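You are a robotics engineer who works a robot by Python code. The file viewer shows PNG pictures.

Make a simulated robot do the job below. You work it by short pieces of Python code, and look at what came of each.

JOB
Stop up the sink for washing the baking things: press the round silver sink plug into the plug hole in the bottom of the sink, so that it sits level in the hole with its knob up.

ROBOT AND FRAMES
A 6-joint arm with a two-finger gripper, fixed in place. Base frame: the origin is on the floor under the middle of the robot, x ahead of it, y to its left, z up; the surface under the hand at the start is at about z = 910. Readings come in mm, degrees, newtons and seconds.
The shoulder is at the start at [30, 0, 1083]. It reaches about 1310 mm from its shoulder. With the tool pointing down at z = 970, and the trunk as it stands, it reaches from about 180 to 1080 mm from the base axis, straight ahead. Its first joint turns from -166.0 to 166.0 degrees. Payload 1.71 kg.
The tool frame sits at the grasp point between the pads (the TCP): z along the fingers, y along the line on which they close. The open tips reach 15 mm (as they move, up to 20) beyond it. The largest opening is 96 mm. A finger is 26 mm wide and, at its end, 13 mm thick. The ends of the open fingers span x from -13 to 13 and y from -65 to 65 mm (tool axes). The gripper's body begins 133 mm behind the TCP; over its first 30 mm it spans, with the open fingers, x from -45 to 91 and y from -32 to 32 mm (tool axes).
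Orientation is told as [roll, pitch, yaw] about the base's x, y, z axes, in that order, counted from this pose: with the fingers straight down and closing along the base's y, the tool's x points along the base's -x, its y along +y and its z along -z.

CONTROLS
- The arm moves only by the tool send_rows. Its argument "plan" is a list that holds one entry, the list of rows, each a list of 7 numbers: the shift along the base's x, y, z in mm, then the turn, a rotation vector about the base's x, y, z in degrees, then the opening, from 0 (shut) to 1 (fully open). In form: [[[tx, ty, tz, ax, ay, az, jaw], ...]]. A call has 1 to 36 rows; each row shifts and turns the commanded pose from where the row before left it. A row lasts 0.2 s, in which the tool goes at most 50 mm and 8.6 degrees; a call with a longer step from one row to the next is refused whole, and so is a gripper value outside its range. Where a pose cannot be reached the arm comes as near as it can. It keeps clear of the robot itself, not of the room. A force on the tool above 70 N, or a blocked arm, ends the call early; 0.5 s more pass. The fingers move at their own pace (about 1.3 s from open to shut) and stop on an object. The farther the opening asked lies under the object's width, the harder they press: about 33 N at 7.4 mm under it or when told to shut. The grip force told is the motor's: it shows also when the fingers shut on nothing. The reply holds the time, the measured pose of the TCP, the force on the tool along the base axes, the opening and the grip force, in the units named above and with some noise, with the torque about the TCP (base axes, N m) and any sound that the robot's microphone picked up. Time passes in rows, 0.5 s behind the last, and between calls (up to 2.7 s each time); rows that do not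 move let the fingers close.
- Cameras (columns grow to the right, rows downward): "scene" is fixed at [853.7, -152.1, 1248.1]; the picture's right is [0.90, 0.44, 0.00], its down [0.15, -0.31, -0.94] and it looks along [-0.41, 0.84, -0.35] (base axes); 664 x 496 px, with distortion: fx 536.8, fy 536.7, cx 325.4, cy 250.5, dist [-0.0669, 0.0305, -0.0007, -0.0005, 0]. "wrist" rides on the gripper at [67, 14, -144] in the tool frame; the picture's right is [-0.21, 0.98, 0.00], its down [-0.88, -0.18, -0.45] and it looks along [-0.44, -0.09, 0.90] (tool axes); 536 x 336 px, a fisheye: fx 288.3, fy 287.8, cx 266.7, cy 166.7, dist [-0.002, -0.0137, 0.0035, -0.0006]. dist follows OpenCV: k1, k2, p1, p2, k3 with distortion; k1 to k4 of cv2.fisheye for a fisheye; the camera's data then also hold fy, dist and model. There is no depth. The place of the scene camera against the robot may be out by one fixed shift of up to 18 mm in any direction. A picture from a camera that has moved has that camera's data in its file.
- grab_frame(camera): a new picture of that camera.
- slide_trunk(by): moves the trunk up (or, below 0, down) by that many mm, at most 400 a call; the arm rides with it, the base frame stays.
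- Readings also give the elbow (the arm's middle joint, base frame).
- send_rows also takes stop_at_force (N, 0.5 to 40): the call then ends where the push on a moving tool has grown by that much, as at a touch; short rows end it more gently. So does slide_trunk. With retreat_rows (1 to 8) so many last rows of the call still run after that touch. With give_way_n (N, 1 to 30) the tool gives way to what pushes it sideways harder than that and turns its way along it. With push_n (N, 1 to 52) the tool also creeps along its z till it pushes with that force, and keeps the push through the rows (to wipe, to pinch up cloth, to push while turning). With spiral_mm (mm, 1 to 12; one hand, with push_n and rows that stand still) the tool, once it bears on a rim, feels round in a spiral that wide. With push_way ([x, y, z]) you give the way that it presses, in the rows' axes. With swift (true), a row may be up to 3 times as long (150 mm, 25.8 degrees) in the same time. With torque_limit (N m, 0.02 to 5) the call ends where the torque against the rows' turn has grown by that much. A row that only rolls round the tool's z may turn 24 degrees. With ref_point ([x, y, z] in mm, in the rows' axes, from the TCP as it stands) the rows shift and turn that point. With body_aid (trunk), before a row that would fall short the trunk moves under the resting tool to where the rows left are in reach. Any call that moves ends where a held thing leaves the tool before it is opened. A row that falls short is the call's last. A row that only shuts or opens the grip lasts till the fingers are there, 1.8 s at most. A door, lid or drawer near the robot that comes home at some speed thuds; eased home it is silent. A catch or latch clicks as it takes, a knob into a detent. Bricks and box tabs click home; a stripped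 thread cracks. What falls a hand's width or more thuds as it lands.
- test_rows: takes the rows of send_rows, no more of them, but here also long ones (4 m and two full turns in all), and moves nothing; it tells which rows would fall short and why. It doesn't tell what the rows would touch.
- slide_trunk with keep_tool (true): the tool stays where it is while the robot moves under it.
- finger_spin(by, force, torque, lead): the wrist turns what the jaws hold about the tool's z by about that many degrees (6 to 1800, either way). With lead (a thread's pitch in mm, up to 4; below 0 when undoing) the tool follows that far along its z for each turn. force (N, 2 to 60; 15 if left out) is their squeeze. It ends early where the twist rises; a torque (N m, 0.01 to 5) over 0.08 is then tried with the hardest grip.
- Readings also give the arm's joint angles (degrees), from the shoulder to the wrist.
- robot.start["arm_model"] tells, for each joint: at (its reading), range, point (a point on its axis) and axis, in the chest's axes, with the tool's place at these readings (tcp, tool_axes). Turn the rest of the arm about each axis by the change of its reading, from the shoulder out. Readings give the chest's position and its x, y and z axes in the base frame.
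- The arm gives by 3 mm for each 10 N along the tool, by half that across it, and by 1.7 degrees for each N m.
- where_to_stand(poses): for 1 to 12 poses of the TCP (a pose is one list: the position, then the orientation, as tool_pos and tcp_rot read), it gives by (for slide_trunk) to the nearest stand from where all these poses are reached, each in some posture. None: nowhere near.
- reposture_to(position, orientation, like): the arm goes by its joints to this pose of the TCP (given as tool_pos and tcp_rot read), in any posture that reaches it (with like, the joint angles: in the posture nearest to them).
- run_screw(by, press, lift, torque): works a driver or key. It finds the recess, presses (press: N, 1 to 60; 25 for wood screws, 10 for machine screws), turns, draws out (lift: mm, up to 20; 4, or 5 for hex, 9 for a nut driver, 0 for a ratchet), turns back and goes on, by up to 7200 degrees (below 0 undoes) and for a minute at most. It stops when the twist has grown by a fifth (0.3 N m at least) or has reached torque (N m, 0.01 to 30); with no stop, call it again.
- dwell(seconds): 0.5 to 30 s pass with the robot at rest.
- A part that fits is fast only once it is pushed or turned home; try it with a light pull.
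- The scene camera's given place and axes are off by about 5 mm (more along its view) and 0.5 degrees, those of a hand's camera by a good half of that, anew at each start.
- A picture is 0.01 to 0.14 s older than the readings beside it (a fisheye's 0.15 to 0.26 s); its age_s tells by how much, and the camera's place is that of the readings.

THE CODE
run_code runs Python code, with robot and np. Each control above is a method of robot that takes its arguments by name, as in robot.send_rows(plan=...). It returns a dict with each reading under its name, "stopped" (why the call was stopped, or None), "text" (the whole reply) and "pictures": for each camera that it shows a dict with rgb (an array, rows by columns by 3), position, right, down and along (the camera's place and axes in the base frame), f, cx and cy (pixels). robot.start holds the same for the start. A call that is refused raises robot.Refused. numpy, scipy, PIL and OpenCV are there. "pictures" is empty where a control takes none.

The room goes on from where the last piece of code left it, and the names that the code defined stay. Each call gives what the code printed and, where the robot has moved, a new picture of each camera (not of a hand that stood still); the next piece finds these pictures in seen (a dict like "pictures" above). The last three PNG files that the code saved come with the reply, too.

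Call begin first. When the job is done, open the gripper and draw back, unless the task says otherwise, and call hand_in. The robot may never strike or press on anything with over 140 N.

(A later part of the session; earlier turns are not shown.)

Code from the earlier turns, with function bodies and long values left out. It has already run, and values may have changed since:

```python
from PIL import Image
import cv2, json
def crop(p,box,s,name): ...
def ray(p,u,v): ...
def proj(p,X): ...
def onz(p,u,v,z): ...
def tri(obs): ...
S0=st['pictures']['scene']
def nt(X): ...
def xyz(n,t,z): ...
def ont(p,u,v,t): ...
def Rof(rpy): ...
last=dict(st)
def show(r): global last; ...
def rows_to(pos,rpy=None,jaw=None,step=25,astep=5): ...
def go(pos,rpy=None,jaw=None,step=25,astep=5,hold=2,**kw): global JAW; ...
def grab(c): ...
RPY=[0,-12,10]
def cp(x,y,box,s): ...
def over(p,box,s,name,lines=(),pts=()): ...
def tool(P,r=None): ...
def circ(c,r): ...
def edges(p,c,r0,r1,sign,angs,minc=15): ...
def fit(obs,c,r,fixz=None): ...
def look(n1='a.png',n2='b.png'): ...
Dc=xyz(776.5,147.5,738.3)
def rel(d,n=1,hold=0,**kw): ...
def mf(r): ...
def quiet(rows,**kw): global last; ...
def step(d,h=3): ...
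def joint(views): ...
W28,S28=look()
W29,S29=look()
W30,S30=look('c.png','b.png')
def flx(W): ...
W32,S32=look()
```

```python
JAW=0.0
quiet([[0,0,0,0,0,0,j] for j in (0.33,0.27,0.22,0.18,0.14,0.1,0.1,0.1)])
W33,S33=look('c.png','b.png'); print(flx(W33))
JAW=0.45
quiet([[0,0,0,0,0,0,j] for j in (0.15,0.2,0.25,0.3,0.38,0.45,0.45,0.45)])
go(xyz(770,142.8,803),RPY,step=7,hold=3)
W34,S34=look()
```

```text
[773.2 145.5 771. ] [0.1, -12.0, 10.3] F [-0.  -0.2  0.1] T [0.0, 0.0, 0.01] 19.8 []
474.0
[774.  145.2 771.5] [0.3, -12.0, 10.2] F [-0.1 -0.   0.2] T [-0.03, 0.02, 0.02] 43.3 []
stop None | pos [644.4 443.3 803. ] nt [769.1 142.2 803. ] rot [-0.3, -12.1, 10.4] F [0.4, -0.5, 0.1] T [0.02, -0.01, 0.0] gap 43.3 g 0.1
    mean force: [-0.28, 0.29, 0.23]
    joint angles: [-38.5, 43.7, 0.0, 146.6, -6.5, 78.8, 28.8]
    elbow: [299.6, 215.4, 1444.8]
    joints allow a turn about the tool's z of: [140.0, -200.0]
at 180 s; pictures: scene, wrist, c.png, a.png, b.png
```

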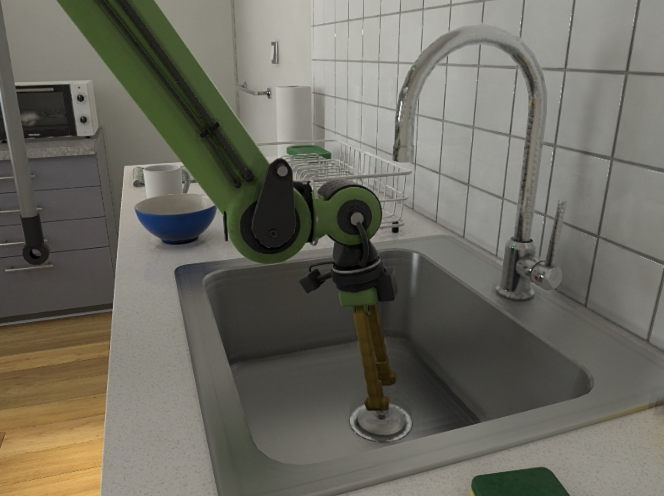

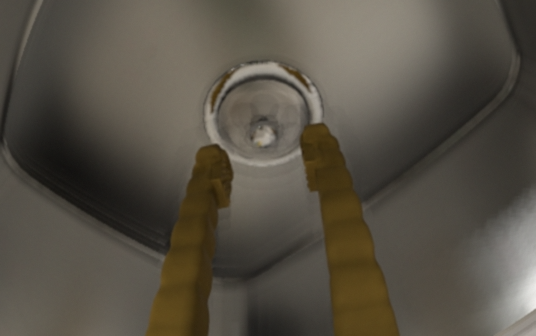

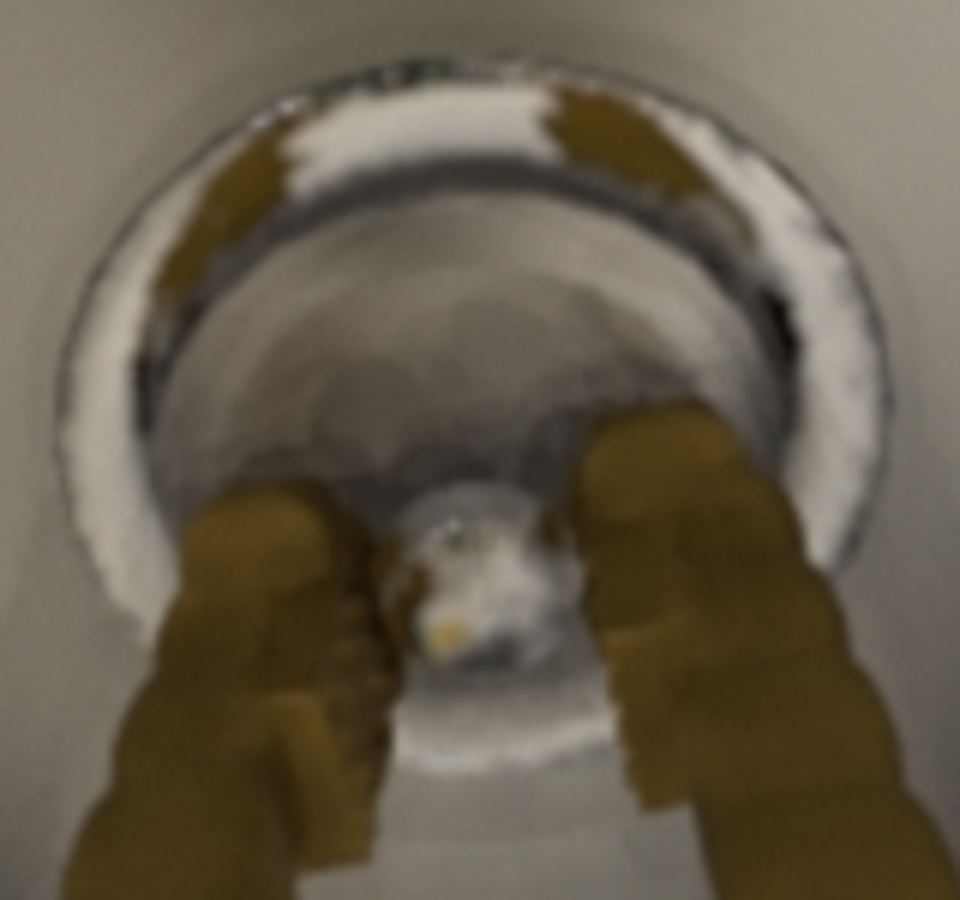

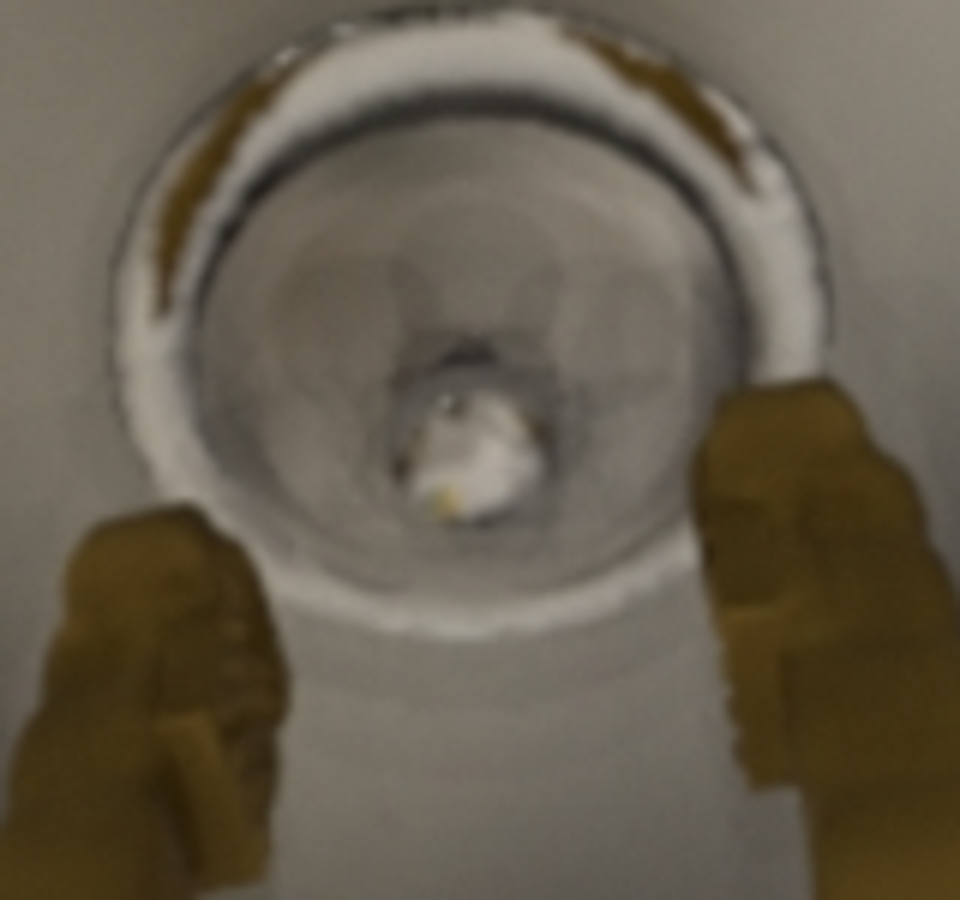

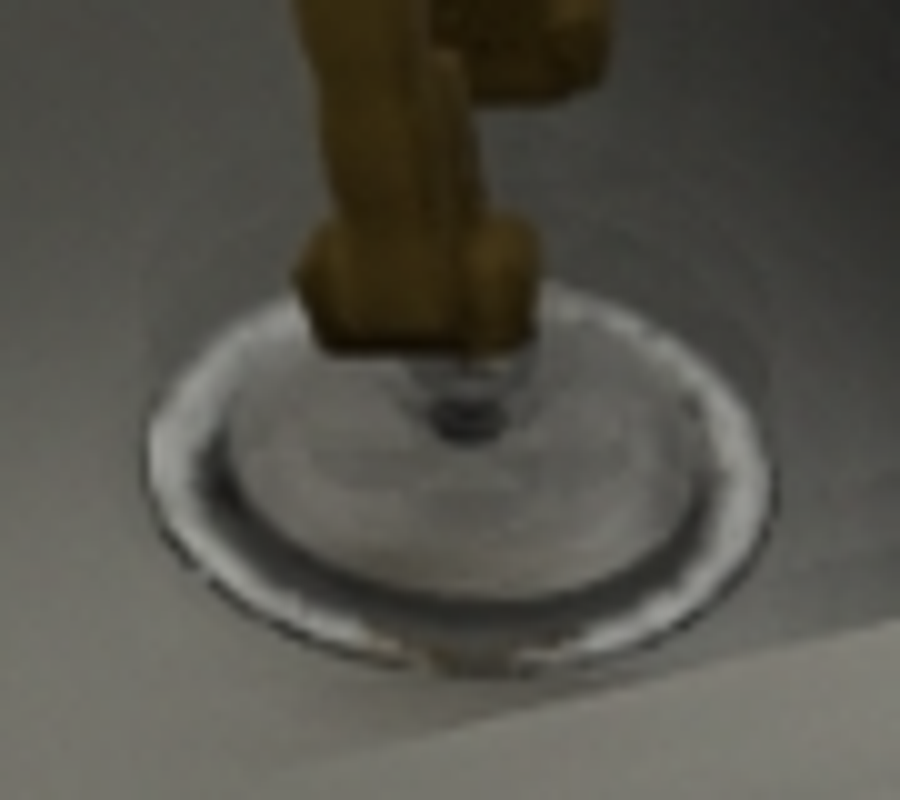

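```python
JAW=0.0
quiet([[*map(float,xyz(1.0,0.7,0)),0,0,0,0.0]]+[[0,0,0,0,0,0,0.0]]*6)
rel([0,0,-20],16,0,stop_at_force=3)
W35,S35=look('c.png','b.png')
if last['stopped']:
    for i in range(10):
        r=step([0,0,-1.8],2)
        if np.linalg.norm(mf(r))>38: break
    show(robot.dwell(seconds=1.0))
W36,S36=look()
```

```text
[772.2 143.3 803.7] [-0.2, -12.0, 10.4] F [0.  0.2 0.1] T [0.04, 0.01, 0.0] 0.0 []
stop stopped in row 15: the force on the tool changed by as much as was asked; the commanded pose now lies on the row's line, as far along as the tool got | pos [645.  443.8 786.7] nt [769.9 142.3 786.7] rot [-0.1, -11.9, 10.5] F [0.1, 0.0, 1.2] T [0.03, 0.02, 0.01] gap 0.0 g 28.7
    joint angles: [-38.4, 45.3, 0.0, 147.9, -6.4, 78.8, 28.7]
    elbow: [307.2, 218.9, 1436.7]
    joints allow a turn about the tool's z of: [140.0, -200.0]
    stopped in row 15: the force on the tool changed by as much as was asked; the commanded pose now lies on the row's line, as far along as the tool got
[770.2 142.3 786.4] [-0.1, -11.9, 10.5] F [-0.6 -1.2  4.5] T [0.03, 0.03, 0.0] 0.0 []
[770.3 142.3 786.2] [-0.1, -11.9, 10.5] F [-0.4 -1.3  8.5] T [0.05, 0.04, -0.01] 0.0 []
[770.3 141.4 787.4] [-0.1, -11.9, 10.5] F [ 0.4 -1.3 13.9] T [0.0, 0.04, -0.01] 0.0 []
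[770.3 141.4 787.3] [-0.1, -11.9, 10.5] F [ 0.8 -0.8 17.8] T [0.04, 0.06, 0.0] 0.0 []
[770.2 141.4 787.2] [0.0, -12.0, 10.5] F [ 1.7 -0.4 23.3] T [0.01, 0.05, 0.02] 0.0 []
[770.  141.3 787.1] [-0.1, -12.0, 10.5] F [ 1.9  2.1 29. ] T [-0.02, 0.03, -0.02] 0.0 []
[769.8 141.4 787.1] [0.0, -12.0, 10.5] F [ 3.4 -0.6 31.6] T [0.02, 0.05, 0.02] 0.0 []
[769.7 141.4 787. ] [0.0, -12.1, 10.4] F [ 4.5  0.3 37.5] T [0.04, 0.09, 0.03] 0.0 []
[769.5 142.8 785.9] [0.0, -12.1, 10.4] F [ 5.2  0.3 43.5] T [0.07, 0.08, 0.03] 0.0 []
stop None | pos [644.9 443.  785.9] nt [769.3 142.8 785.9] rot [0.0, -12.0, 10.4] F [3.1, 2.3, 43.5] T [0.04, 0.07, 0.01] gap 0.0 g 27.7
    mean force: [3.58, 3.16, 42.98]
    joint angles: [-38.4, 45.6, 0.0, 148.1, -6.3, 78.8, 28.6]
    elbow: [309.7, 220.9, 1431.0]
at 192 s; pictures: scene, wrist, c.png, a.png, b.png
```

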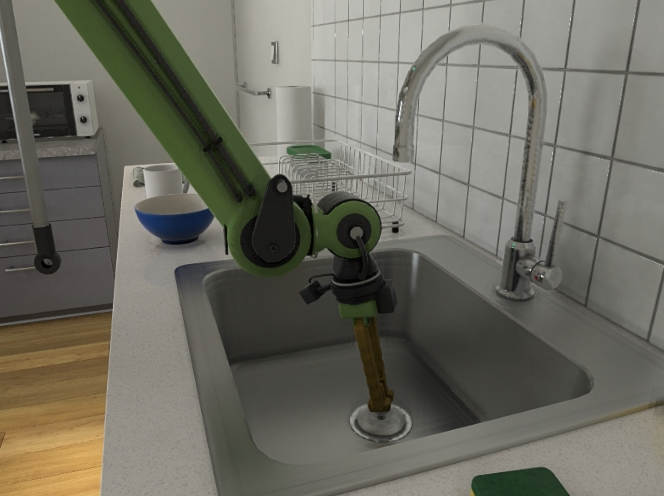

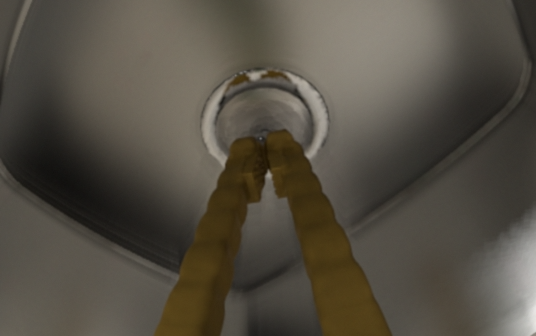

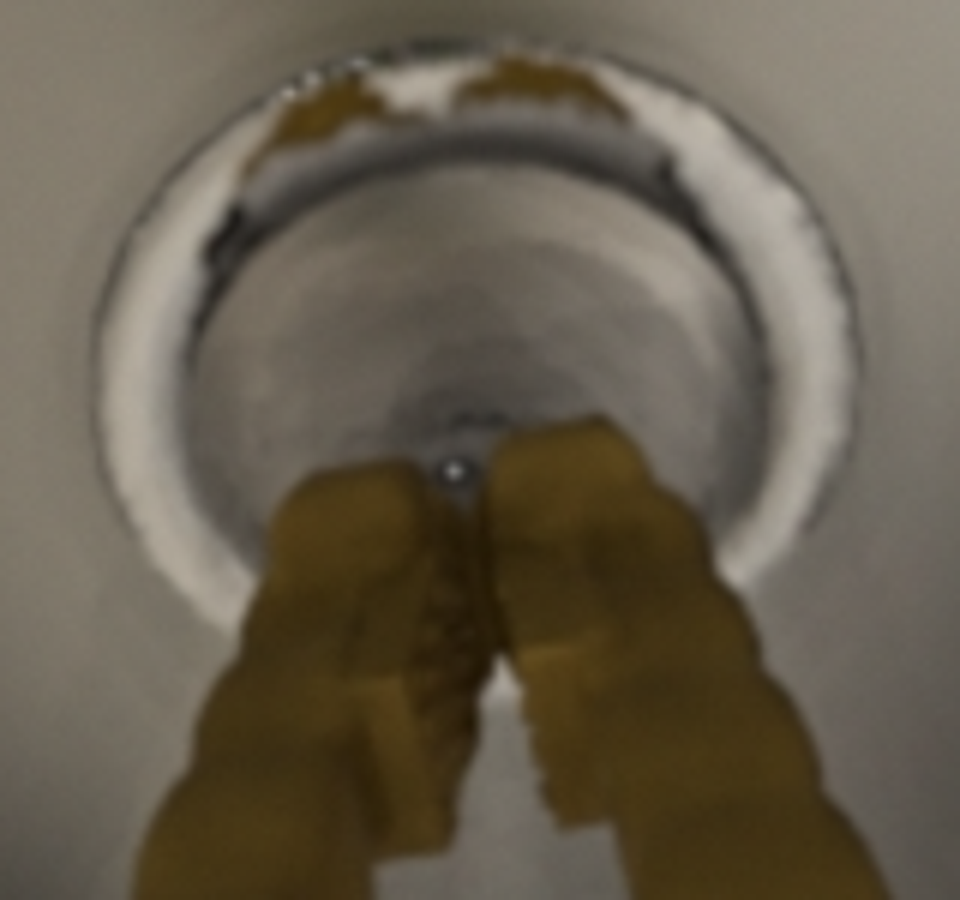

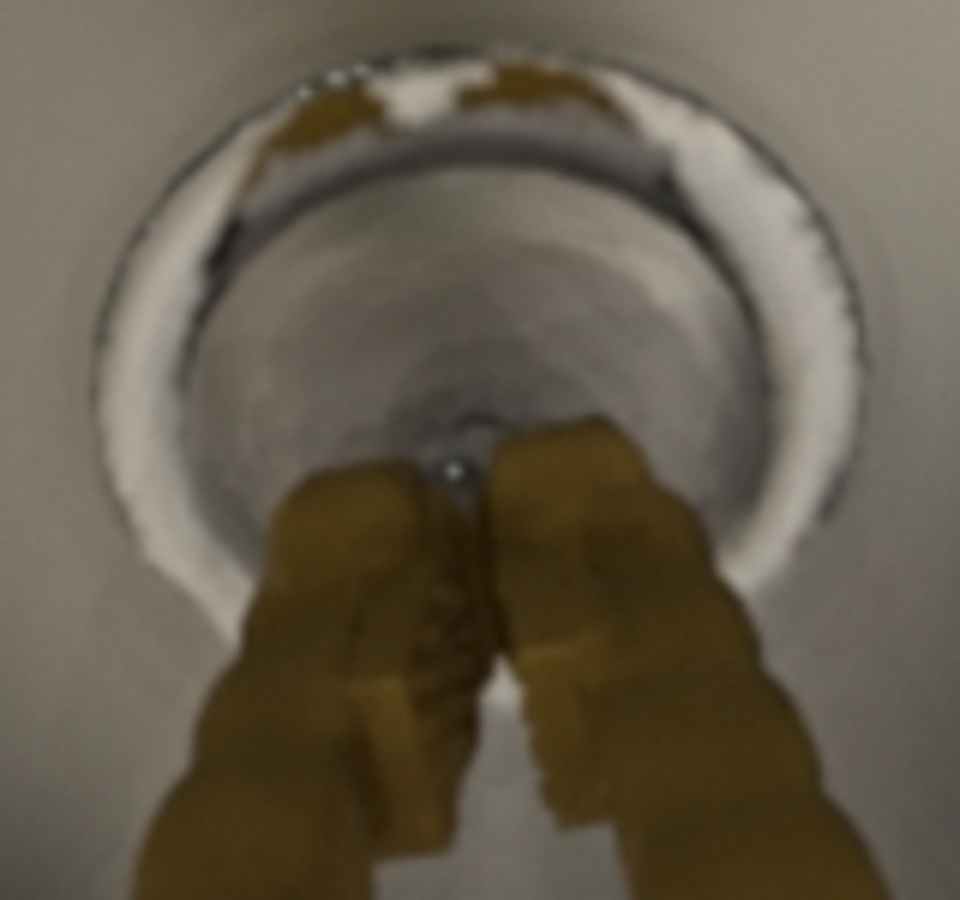

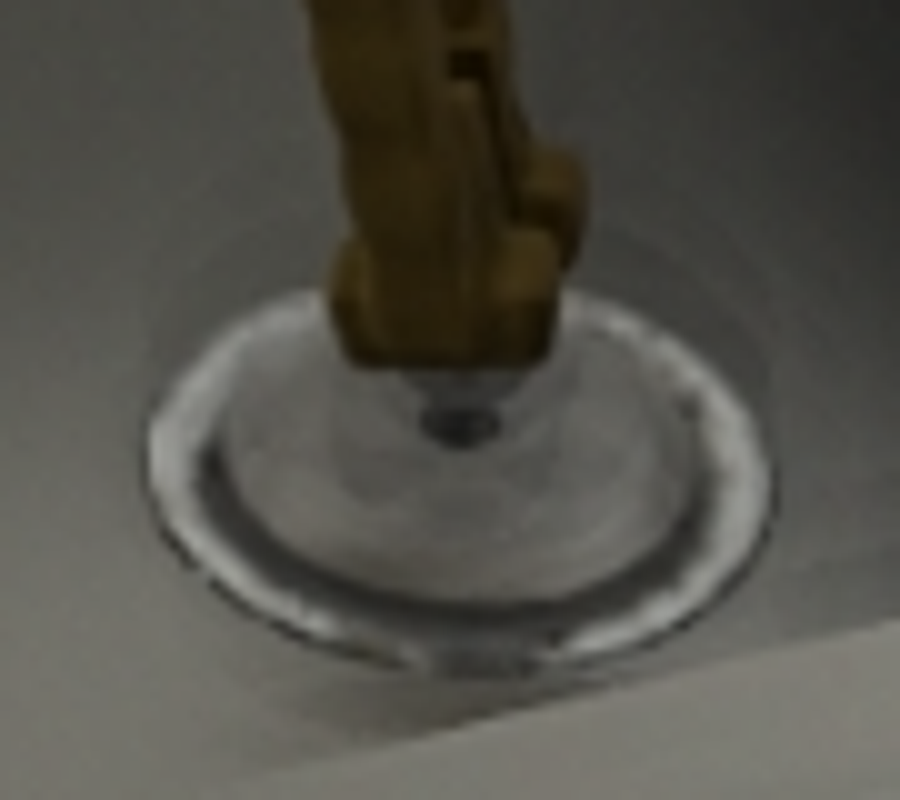

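```python
quiet([[0,0,2.2,0,0,0,0.0]]*8+[[0,0,5,0,0,0,0.0]]*3+[[0,0,0,0,0,0,0.0]]*2)
go(xyz(735,115,805),RPY,step=10,hold=0)
go(xyz(735,115,805),RPY,step=10,hold=7,jaw=1.0)
W37=grab('wrist'); S37=grab('scene')
go(xyz(690,100,850),RPY,step=12,hold=0)
go(xyz(650,70,1000),RPY,step=18,hold=4)
W38=grab('wrist'); S38=grab('scene')
crop(W37,(200,90,340,220),7,'a.png'); crop(S38,(335,375,425,455),10,'b.png')
q=proj(W38,Dc)[0].astype(int); crop(W38,(q[0]-40,q[1]-40,q[0]+40,q[1]+40),10,'c.png')
```

```text
[772.1 142.6 803.3] [-0.3, -11.9, 10.4] F [ 0.2  0.3 -0.4] T [0.01, 0.02, -0.02] 0.0 []
stop None | pos [600.3 438.2 806.7] nt [734.3 114.6 806.7] rot [-0.1, -12.0, 9.9] F [-0.6, -0.3, 0.3] T [-0.01, 0.01, 0.01] gap 0.0 g 30.7
    joint angles: [-40.5, 41.1, 0.0, 149.8, -6.9, 79.0, 31.3]
    elbow: [280.6, 215.4, 1461.5]
    joints allow a turn about the tool's z of: [140.0, -200.0]
stop None | pos [601.2 438.6 803.4] nt [735.2 115.  803.4] rot [0.6, -12.0, 9.7] F [0.8, -0.9, -0.2] T [0.01, 0.0, 0.04] gap 96.0 g 0.1
    mean force: [-0.16, -0.1, 0.15]
    joint angles: [-40.3, 41.3, 0.0, 150.1, -6.3, 78.7, 31.1]
    elbow: [283.0, 212.2, 1457.5]
    joints allow a turn about the tool's z of: [140.0, -200.0]
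stop None | pos [559.6 418.1 848.3] nt [691.3 100.1 848.3] rot [-0.1, -12.3, 10.2] F [0.8, -0.6, -0.7] T [-0.01, 0.03, -0.02] gap 96.0 g 0.1
    joint angles: [-41.6, 33.6, 0.0, 148.9, -7.2, 79.1, 32.1]
    elbow: [238.5, 182.9, 1498.4]
    joints allow a turn about the tool's z of: [140.0, -200.0]
stop None | pos [ 508.   406.8 1001.6] nt [ 646.9   71.6 1001.6] rot [-0.1, -12.2, 10.2] F [0.0, -0.2, 0.7] T [-0.01, 0.02, -0.03] gap 96.0 g 0.0
    mean force: [-0.29, -0.14, 0.38]
    joint angles: [-44.4, 14.9, 0.0, 132.1, -7.7, 79.4, 35.0]
    elbow: [124.2, 89.6, 1567.1]
    joints allow a turn about the tool's z of: [130.0, -200.0]
at 202 s; pictures: scene, wrist, a.png, b.png, c.png
```

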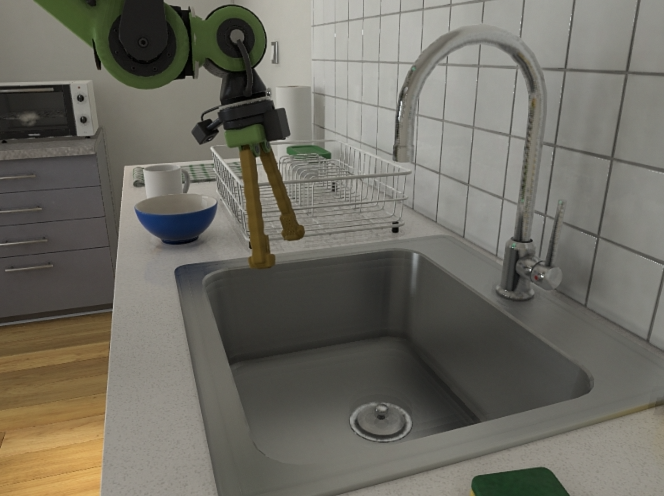

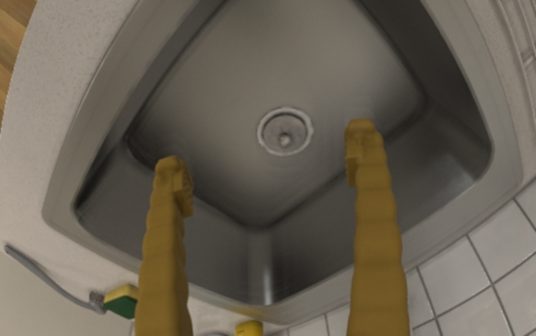

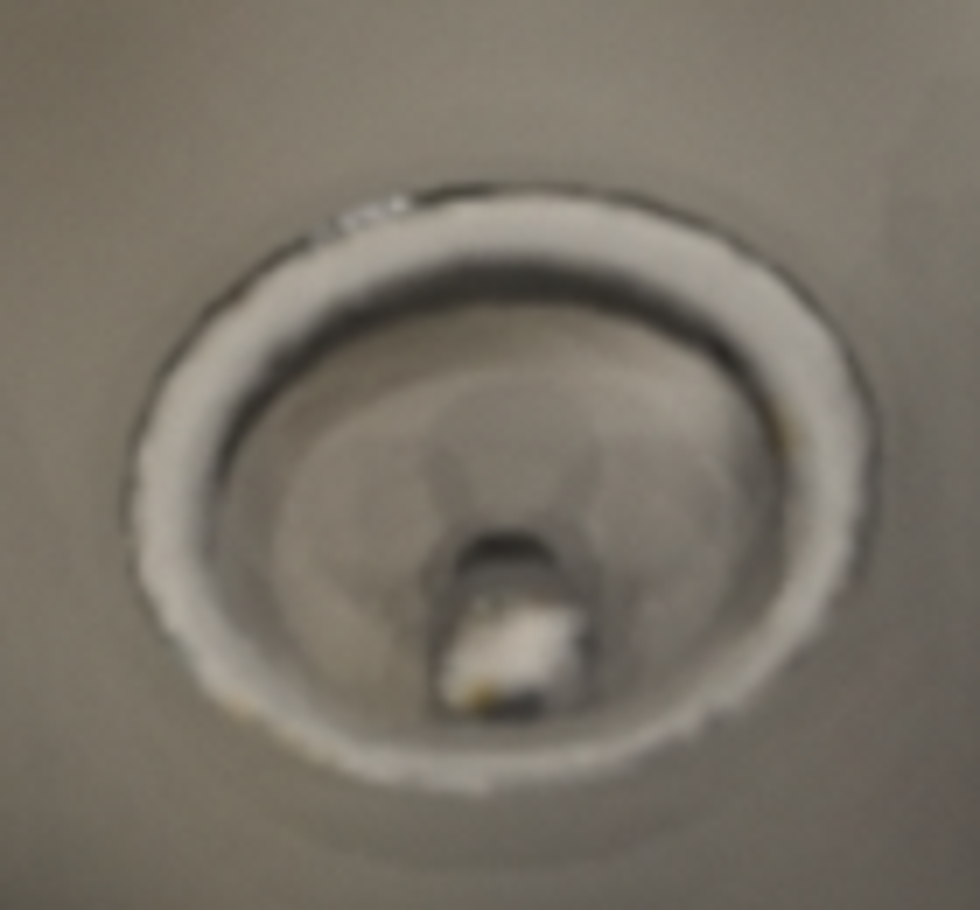

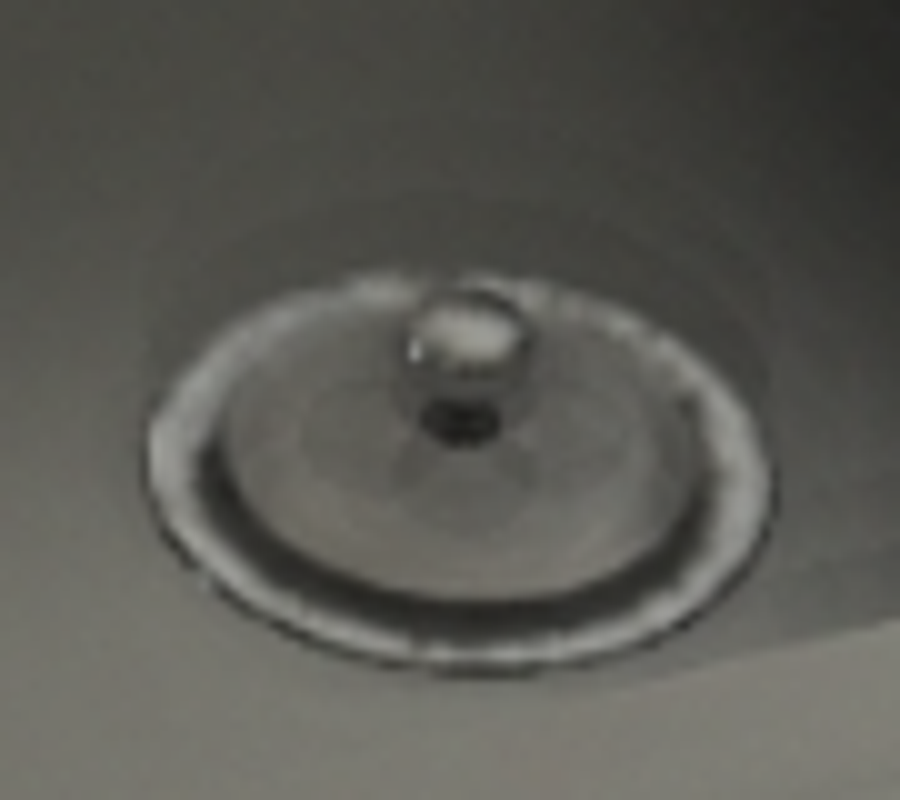

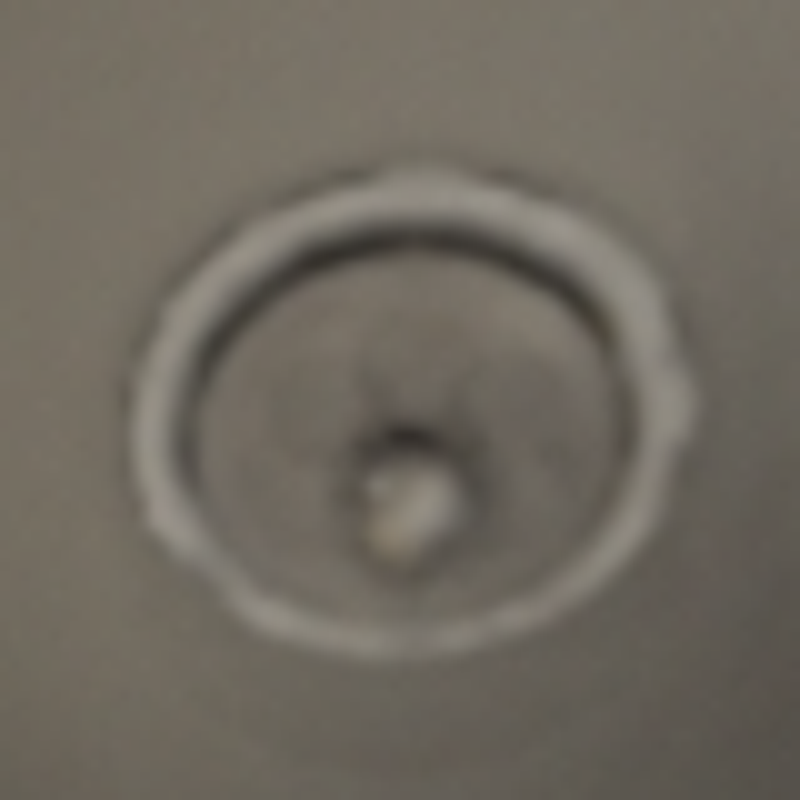

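```python
go(xyz(600,0,1180),[0,0,10],step=20,hold=4)
S39=grab('scene')
o=Image.new('RGB',(1328,496)); o.paste(Image.fromarray(S0['rgb']),(0,0)); o.paste(Image.fromarray(S39['rgb']),(664,0)); o.save('a.png')
```

```text
stop None | pos [ 424.6  424.8 1180.5] nt [ 600.6   -0.1 1180.5] rot [-0.1, 0.2, 9.8] F [-0.2, 0.8, 0.2] T [-0.01, -0.03, 0.01] gap 96.0 g 0.1
    mean force: [0.13, 0.12, -0.13]
    joint angles: [-48.7, 3.2, 0.0, 108.0, -0.6, 89.6, 38.9]
    elbow: [50.1, 23.6, 1581.8]
    joints allow a turn about the tool's z of: [130.0, -210.0]
at 205 s; pictures: scene, wrist, a.png
```

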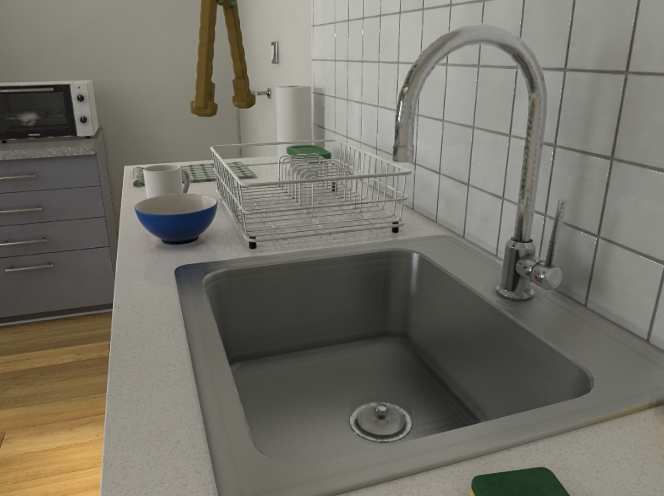

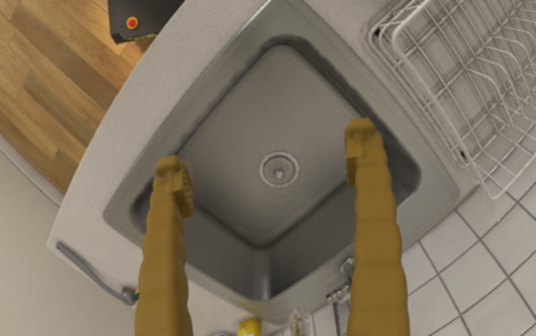

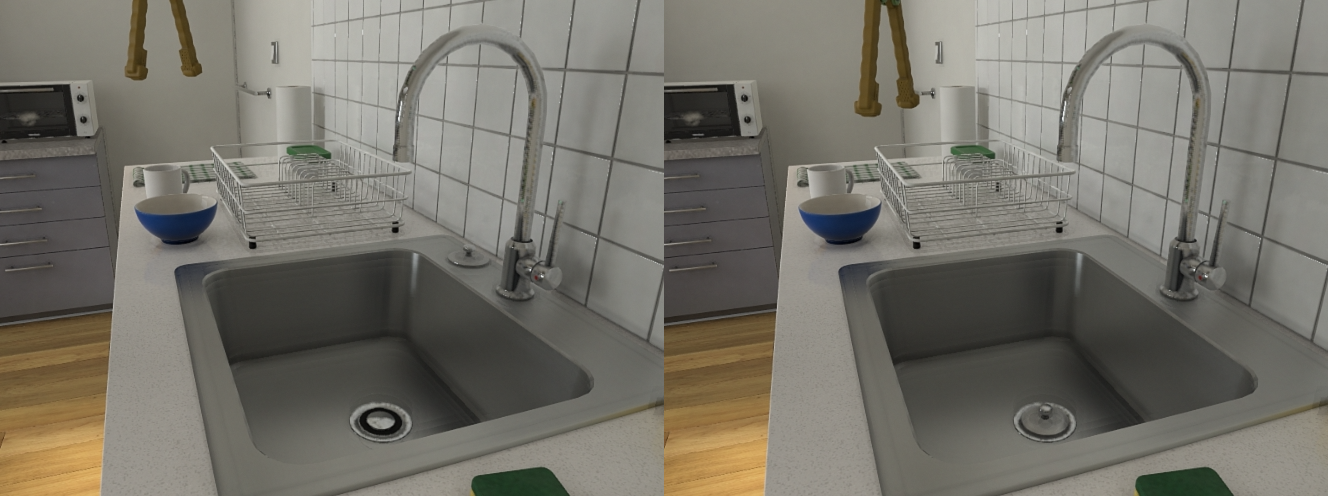

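Request:
hand_in()

```text
Handed in.
```

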